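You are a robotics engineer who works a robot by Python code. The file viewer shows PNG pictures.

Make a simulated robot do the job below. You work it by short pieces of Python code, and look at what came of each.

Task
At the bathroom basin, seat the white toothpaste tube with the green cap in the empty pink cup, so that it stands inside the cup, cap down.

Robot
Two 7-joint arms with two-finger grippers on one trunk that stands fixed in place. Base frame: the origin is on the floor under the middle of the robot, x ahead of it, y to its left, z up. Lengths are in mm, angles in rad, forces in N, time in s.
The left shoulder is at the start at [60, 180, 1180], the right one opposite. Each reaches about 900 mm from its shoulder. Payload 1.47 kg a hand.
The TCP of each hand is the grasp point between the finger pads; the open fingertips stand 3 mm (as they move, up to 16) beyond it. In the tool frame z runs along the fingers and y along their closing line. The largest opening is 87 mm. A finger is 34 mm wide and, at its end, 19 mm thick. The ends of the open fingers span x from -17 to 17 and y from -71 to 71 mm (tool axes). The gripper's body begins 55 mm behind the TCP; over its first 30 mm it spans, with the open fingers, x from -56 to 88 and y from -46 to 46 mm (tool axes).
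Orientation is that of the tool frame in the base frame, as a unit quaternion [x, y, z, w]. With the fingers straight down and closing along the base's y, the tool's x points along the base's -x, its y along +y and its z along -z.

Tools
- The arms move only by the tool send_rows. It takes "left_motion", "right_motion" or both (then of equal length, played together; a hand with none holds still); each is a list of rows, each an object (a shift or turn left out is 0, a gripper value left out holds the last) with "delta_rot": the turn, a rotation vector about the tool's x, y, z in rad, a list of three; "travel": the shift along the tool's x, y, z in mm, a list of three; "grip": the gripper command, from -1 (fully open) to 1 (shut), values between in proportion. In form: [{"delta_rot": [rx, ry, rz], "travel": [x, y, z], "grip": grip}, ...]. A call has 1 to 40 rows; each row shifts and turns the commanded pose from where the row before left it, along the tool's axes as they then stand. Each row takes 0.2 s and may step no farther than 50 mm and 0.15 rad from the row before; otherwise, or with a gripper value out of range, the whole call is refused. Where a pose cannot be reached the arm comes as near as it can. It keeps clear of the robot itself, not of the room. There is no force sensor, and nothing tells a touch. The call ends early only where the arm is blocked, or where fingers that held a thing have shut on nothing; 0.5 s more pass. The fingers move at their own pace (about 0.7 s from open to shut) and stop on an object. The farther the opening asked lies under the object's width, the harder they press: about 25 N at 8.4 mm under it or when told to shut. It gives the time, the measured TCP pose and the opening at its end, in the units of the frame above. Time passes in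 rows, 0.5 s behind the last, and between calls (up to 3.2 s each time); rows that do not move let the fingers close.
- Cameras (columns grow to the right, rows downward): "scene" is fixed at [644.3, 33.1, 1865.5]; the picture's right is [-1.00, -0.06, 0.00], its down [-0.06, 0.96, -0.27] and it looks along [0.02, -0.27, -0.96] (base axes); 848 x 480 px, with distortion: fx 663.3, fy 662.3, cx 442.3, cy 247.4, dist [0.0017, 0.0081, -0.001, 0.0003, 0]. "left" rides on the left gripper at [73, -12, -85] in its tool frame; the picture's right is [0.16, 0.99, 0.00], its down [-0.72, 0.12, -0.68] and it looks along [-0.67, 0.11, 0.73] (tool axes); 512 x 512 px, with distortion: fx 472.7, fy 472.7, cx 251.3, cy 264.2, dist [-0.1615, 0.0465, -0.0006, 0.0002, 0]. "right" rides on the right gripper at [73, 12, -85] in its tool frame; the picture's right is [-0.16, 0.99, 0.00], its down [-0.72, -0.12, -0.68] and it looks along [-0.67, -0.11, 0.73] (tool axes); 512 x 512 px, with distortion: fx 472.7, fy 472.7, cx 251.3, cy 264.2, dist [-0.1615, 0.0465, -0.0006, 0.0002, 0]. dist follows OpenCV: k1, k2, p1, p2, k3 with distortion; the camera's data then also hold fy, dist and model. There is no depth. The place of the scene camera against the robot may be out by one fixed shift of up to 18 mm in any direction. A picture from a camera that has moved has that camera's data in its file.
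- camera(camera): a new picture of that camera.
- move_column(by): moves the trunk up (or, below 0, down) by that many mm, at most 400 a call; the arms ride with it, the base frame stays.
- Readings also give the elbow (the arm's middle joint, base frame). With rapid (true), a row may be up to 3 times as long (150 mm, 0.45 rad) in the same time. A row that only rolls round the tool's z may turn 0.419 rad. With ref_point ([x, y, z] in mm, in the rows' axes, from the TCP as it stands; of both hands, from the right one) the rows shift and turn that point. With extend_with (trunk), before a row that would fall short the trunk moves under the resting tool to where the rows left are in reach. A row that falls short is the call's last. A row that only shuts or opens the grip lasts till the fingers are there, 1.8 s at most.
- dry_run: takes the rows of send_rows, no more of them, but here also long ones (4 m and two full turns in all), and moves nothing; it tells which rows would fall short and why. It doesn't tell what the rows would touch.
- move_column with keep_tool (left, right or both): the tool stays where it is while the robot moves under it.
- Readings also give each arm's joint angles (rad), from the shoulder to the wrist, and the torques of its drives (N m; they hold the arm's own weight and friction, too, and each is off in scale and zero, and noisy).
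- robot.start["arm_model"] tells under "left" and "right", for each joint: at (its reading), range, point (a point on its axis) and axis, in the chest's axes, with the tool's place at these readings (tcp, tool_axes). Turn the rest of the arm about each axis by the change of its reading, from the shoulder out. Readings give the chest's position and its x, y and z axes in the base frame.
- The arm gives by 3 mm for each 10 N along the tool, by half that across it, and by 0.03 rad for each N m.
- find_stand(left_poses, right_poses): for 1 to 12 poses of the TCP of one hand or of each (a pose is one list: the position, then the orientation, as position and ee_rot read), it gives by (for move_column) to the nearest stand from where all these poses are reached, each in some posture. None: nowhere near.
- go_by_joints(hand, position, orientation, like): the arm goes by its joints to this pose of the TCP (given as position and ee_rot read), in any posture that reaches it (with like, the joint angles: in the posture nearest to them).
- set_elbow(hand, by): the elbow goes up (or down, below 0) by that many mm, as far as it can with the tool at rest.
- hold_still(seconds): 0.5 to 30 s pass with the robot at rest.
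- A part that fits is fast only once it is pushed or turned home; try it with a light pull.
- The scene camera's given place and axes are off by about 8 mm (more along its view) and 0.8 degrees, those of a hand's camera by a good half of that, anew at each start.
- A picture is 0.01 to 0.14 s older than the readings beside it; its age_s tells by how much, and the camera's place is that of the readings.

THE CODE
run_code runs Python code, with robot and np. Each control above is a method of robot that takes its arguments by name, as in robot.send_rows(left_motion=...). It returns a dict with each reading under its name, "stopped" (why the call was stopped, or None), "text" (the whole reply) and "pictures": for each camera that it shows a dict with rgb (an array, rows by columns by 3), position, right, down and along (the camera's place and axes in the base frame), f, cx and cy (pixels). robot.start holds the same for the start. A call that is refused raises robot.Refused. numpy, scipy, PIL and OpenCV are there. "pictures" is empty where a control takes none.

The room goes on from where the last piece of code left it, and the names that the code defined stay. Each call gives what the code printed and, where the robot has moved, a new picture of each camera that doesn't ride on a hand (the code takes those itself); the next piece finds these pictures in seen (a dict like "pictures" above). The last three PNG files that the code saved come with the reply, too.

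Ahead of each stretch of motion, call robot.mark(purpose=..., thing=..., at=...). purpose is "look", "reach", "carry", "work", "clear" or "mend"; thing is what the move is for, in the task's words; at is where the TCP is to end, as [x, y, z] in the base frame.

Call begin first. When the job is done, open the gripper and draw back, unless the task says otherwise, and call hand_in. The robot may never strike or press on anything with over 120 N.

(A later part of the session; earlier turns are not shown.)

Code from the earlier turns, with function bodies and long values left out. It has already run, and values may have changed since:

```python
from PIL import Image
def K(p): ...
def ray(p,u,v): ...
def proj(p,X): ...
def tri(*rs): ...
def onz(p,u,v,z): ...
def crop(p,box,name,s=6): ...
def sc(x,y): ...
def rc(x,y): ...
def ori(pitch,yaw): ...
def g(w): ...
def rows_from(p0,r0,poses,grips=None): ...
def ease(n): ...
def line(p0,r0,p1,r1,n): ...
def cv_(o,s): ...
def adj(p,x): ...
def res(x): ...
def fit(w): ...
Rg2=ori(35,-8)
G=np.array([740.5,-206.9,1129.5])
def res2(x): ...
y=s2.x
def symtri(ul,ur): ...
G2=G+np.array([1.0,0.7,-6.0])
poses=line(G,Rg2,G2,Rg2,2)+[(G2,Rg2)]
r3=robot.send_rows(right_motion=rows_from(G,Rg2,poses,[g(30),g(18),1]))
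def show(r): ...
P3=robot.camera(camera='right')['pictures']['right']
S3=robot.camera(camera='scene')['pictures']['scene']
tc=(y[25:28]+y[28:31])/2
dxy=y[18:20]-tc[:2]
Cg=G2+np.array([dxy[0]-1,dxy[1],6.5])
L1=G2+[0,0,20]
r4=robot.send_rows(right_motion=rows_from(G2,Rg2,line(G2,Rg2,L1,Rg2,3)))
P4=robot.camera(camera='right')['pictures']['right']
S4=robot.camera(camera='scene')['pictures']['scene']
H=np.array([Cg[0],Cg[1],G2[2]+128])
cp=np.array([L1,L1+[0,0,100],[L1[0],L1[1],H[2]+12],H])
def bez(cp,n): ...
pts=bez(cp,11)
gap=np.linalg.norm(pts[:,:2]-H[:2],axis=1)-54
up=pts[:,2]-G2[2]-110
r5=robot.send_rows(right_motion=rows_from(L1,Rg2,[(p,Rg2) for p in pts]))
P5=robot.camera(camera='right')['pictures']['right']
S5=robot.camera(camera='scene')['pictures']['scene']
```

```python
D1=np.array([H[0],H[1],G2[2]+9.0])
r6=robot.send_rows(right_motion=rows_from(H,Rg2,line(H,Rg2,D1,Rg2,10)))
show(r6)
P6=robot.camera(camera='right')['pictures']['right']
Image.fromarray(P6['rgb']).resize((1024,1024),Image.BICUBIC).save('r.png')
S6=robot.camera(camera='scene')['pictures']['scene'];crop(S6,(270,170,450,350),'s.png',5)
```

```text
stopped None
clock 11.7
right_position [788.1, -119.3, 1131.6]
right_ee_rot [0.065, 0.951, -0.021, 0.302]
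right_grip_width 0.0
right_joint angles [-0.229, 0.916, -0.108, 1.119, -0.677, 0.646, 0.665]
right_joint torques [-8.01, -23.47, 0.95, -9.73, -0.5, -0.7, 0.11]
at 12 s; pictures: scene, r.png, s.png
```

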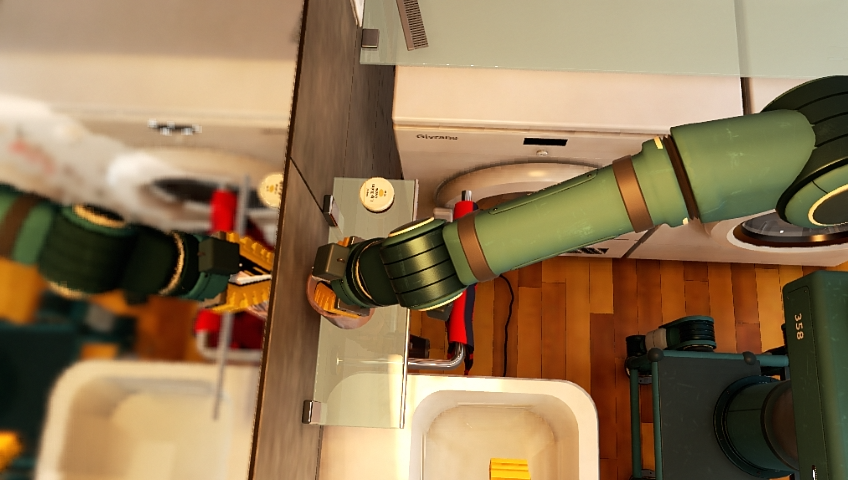

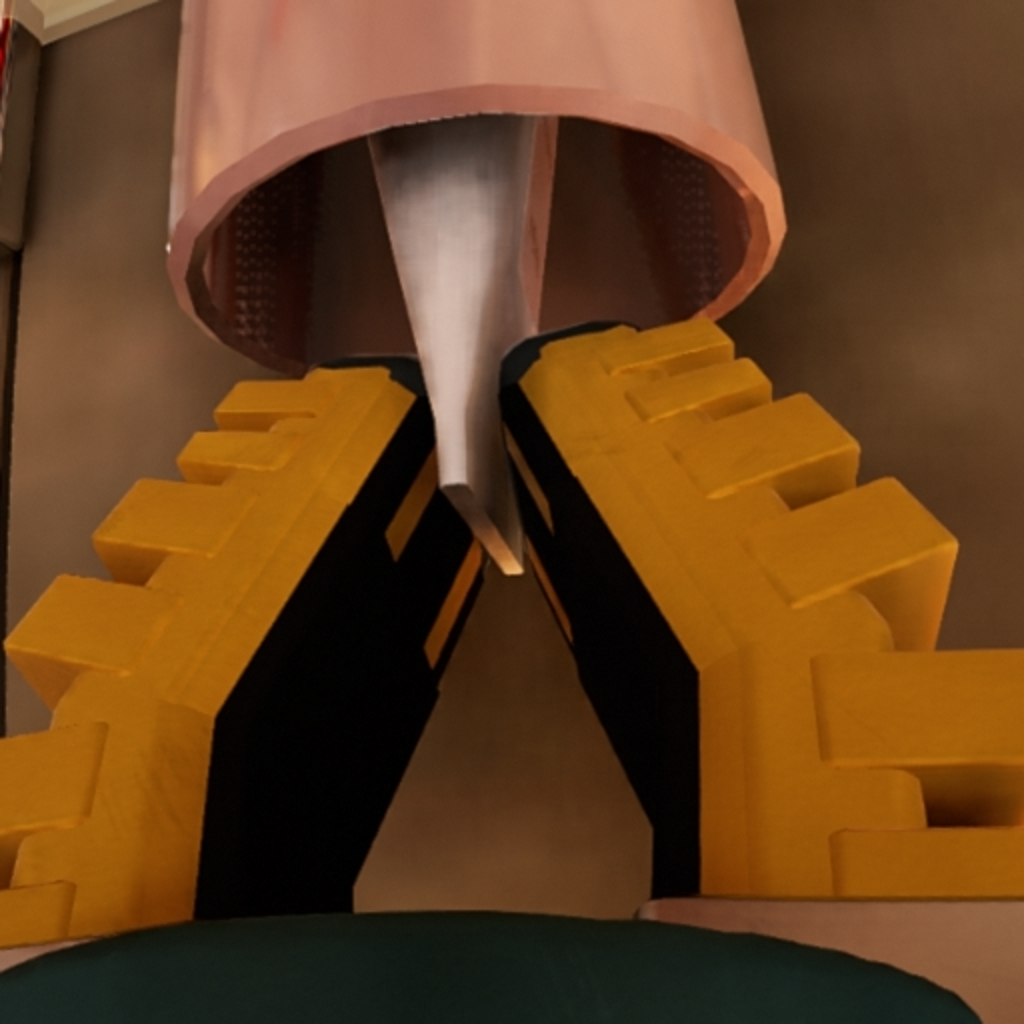

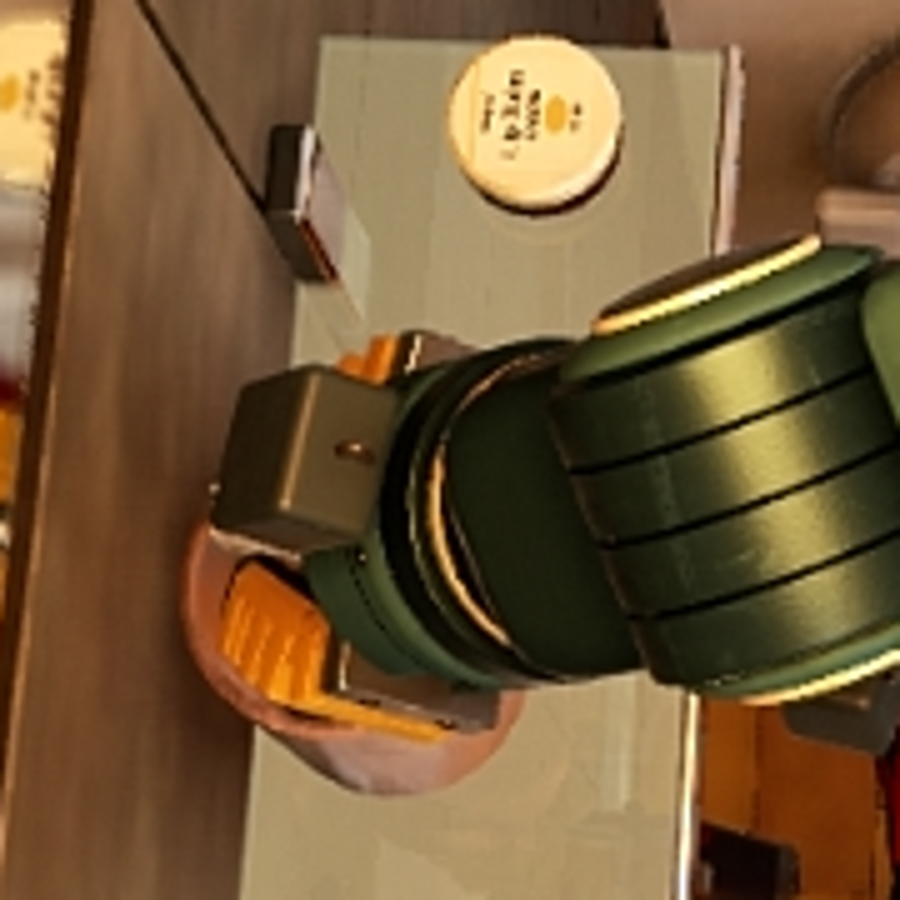

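```python
D2=D1+[0,0,-3]
r7=robot.send_rows(right_motion=rows_from(D1,Rg2,line(D1,Rg2,D2,Rg2,2)))
show(r7)
P7=robot.camera(camera='right')['pictures']['right']
Image.fromarray(P7['rgb']).resize((1024,1024),Image.BICUBIC).save('r.png')
```

```text
stopped None
clock 12.4
right_position [789.2, -119.9, 1128.7]
right_ee_rot [0.065, 0.951, -0.021, 0.302]
right_grip_width 0.0
right_joint angles [-0.227, 0.92, -0.11, 1.122, -0.679, 0.641, 0.668]
right_joint torques [-8.23, -24.1, 0.75, -9.2, -0.53, -0.68, 0.11]
at 12 s; pictures: scene, r.png
```

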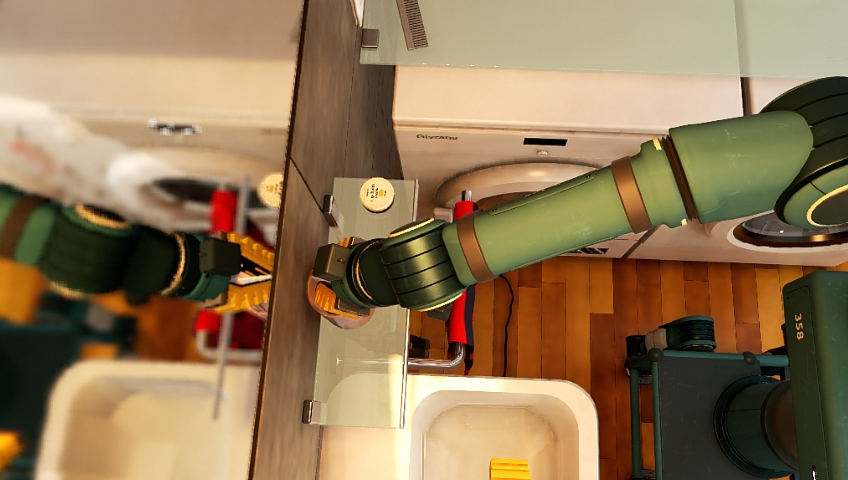

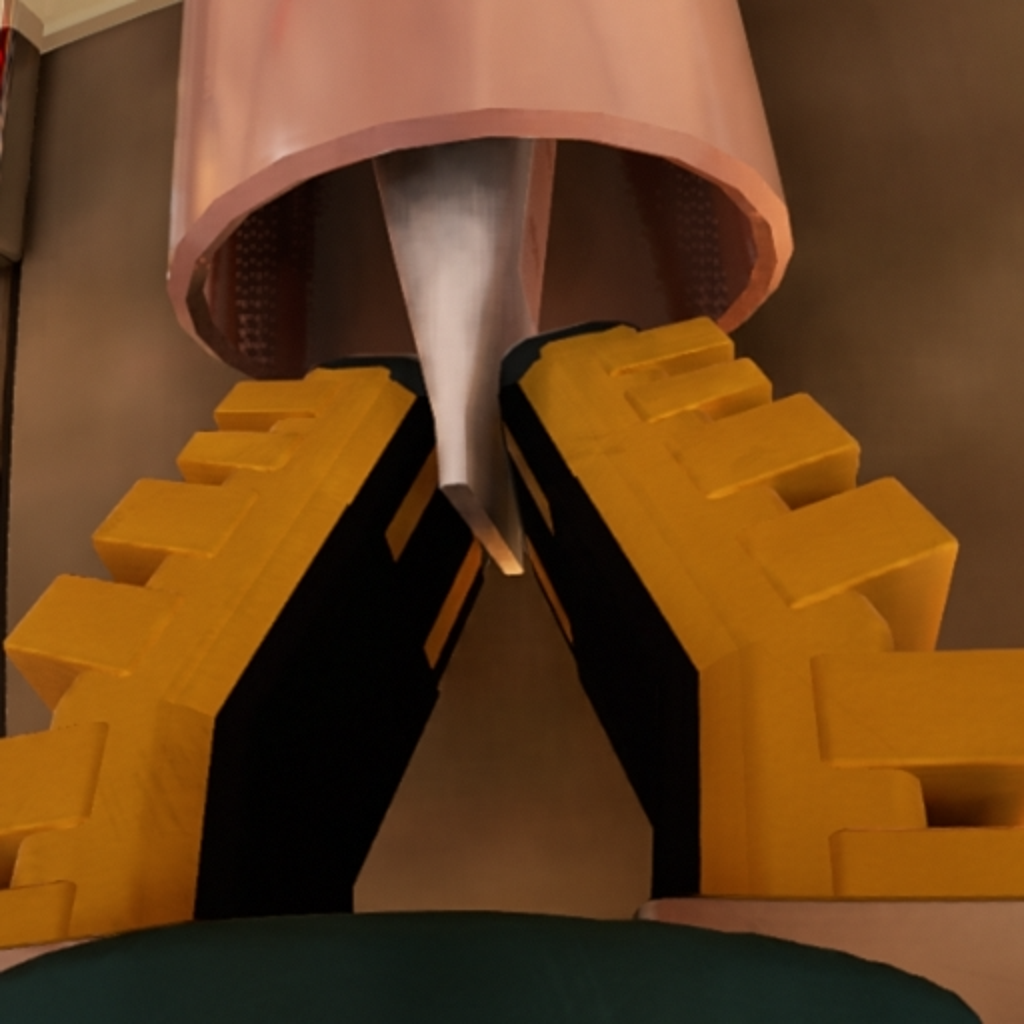

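```python
D3=D2+[0,0,-2]
r8=robot.send_rows(right_motion=rows_from(D2,Rg2,[(D3,Rg2)]))
show(r8)
P8=robot.camera(camera='right')['pictures']['right']
Image.fromarray(P8['rgb']).resize((1024,1024),Image.BICUBIC).save('r.png')
```

```text
stopped None
clock 13.0
right_position [789.9, -118.9, 1127.9]
right_ee_rot [0.064, 0.951, -0.021, 0.303]
right_grip_width 0.0
right_joint angles [-0.229, 0.922, -0.112, 1.122, -0.679, 0.637, 0.672]
right_joint torques [-7.88, -22.79, 0.74, -8.14, -0.42, -0.53, 0.18]
at 13 s; pictures: scene, r.png
```

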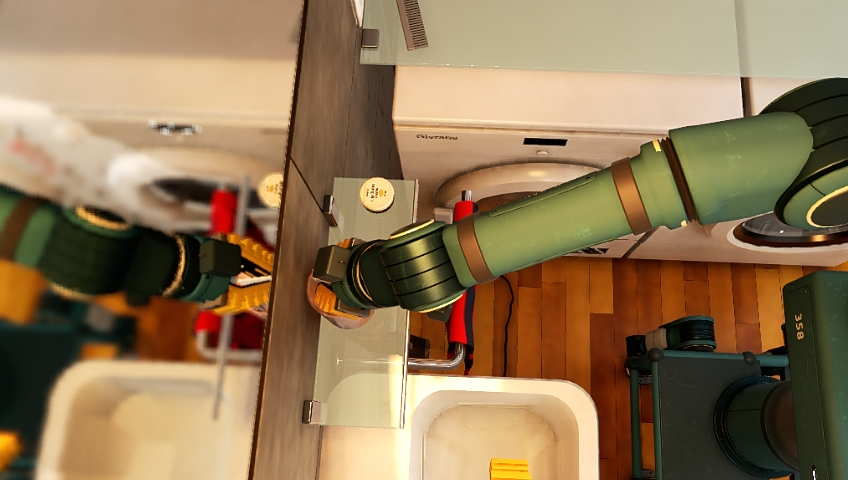

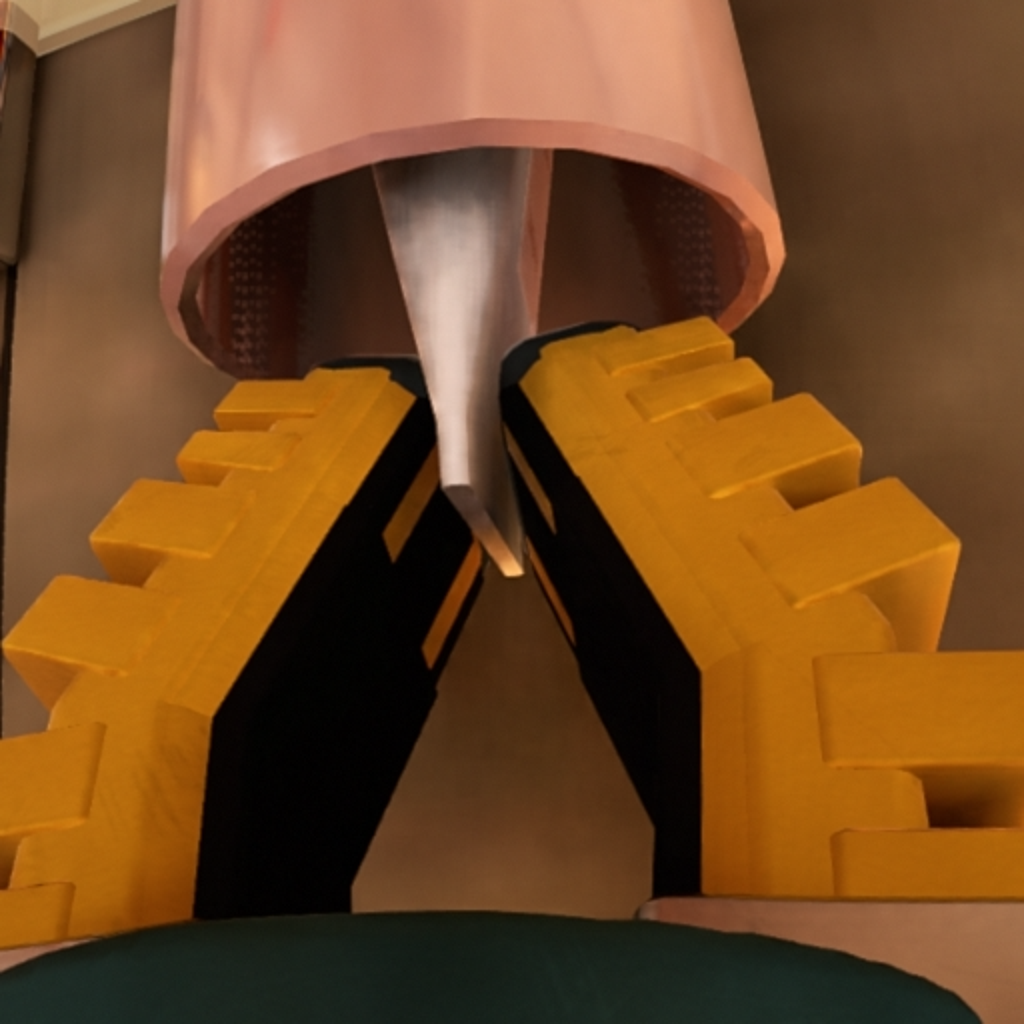

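```python
E=D3-140*Rg2.apply([0,0,1])+[-25,0,-15]
robot.mark(purpose='clear',thing='white toothpaste tube with the green cap',at=[float(v) for v in E])
pts=bez(np.array([D3,D3-50*Rg2.apply([0,0,1]),D3-100*Rg2.apply([0,0,1]),E]),7)
r9=robot.send_rows(right_motion=[{'grip':g(24)}]+rows_from(D3,Rg2,[(p,Rg2) for p in pts],[None,None,None,-1,-1,-1,-1]))
show(r9)
P9=robot.camera(camera='right')['pictures']['right']
Image.fromarray(P9['rgb']).resize((1024,1024),Image.BICUBIC).save('r.png')
S9=robot.camera(camera='scene')['pictures']['scene'];crop(S9,(290,160,430,340),'s.png',6)
```

```text
stopped None
clock 15.5
right_position [684.2, -107.9, 1225.7]
right_ee_rot [0.067, 0.951, -0.022, 0.3]
right_grip_width 87.3
right_joint angles [-0.407, 0.564, -0.176, 1.513, -0.73, 0.679, 0.798]
right_joint torques [-5.9, -17.03, 1.6, -9.47, -0.4, -0.41, 0.04]
at 15 s; pictures: scene, r.png, s.png
```

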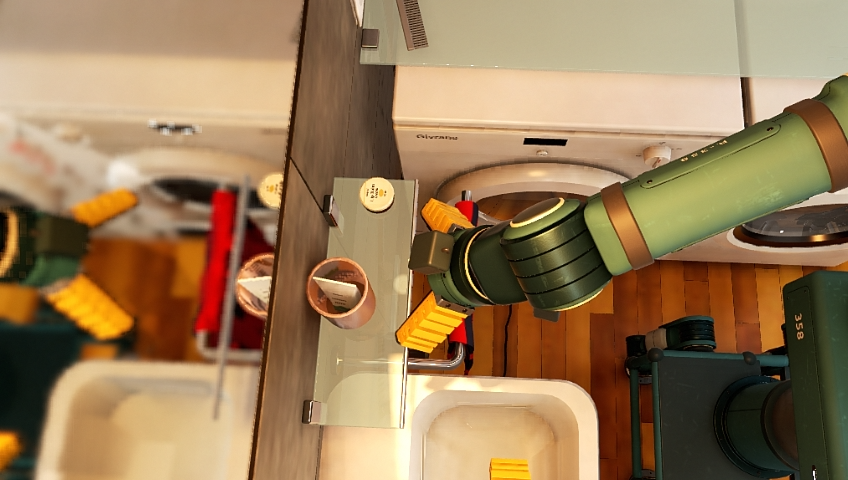

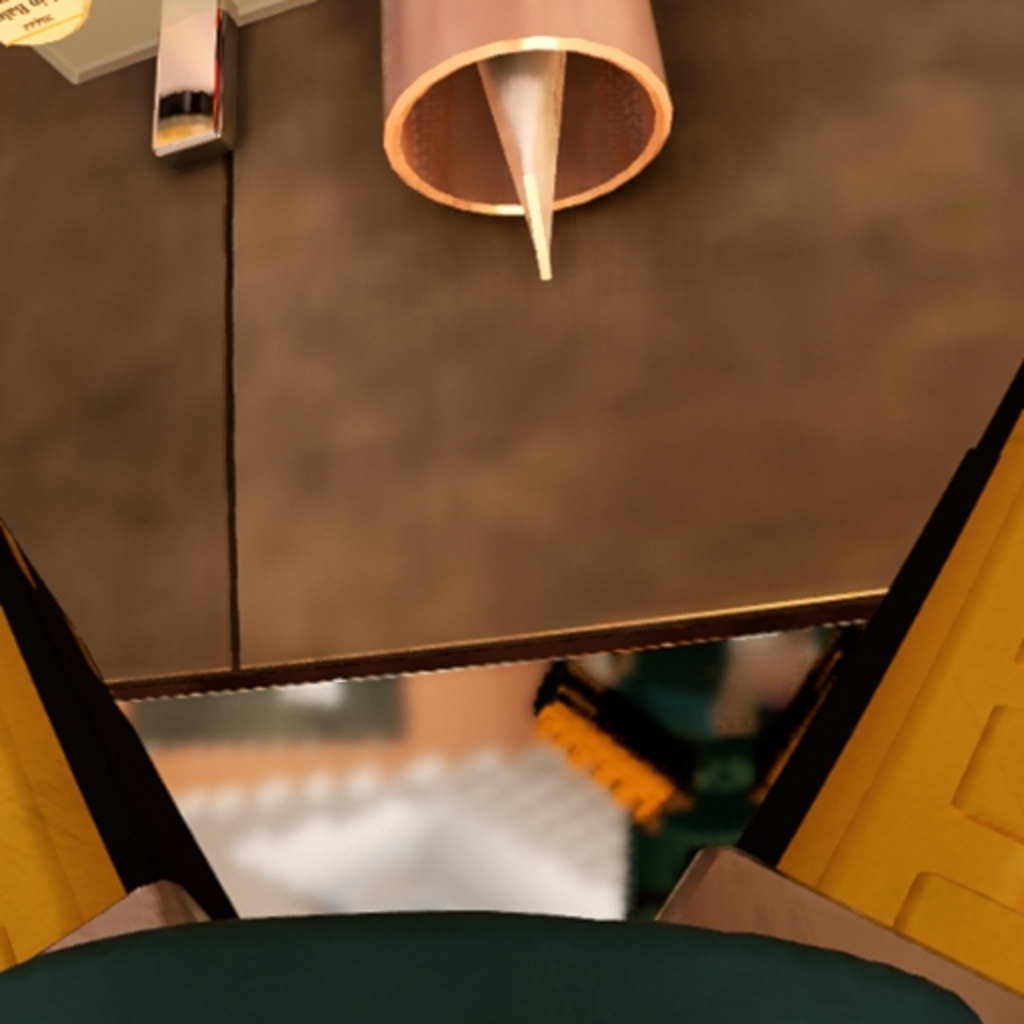

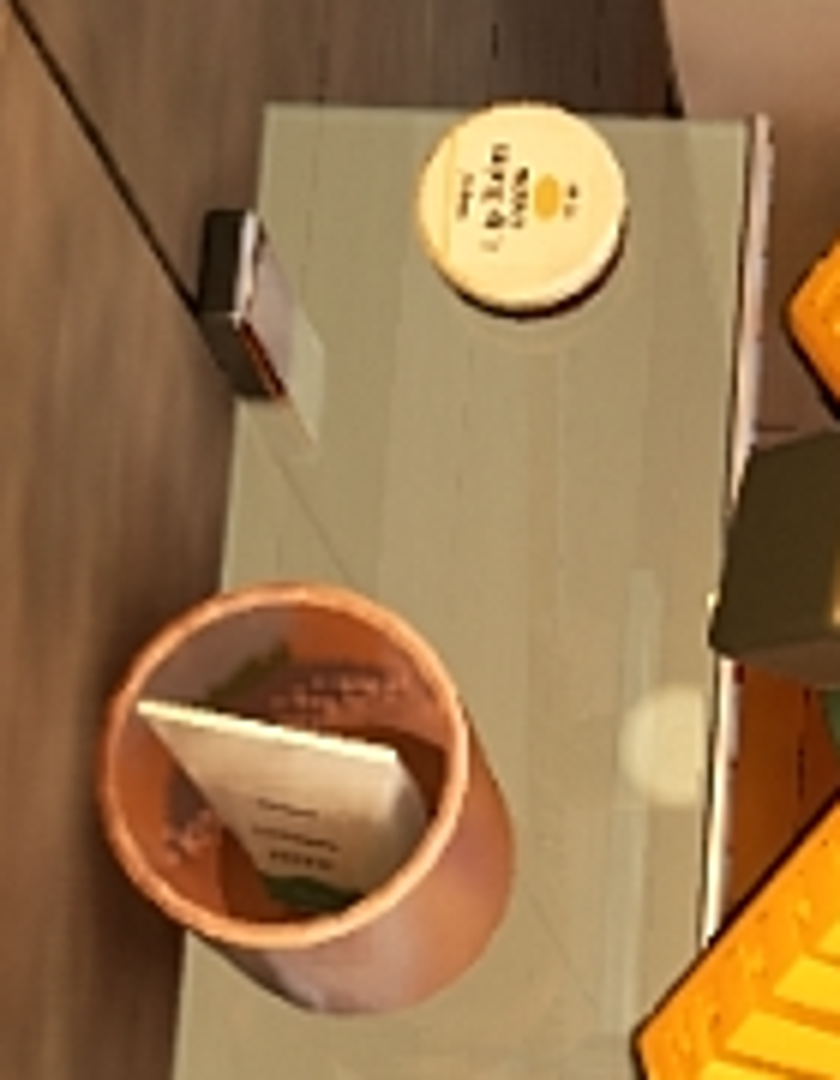

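Request:
hand_in()

```text
Handed in.
```

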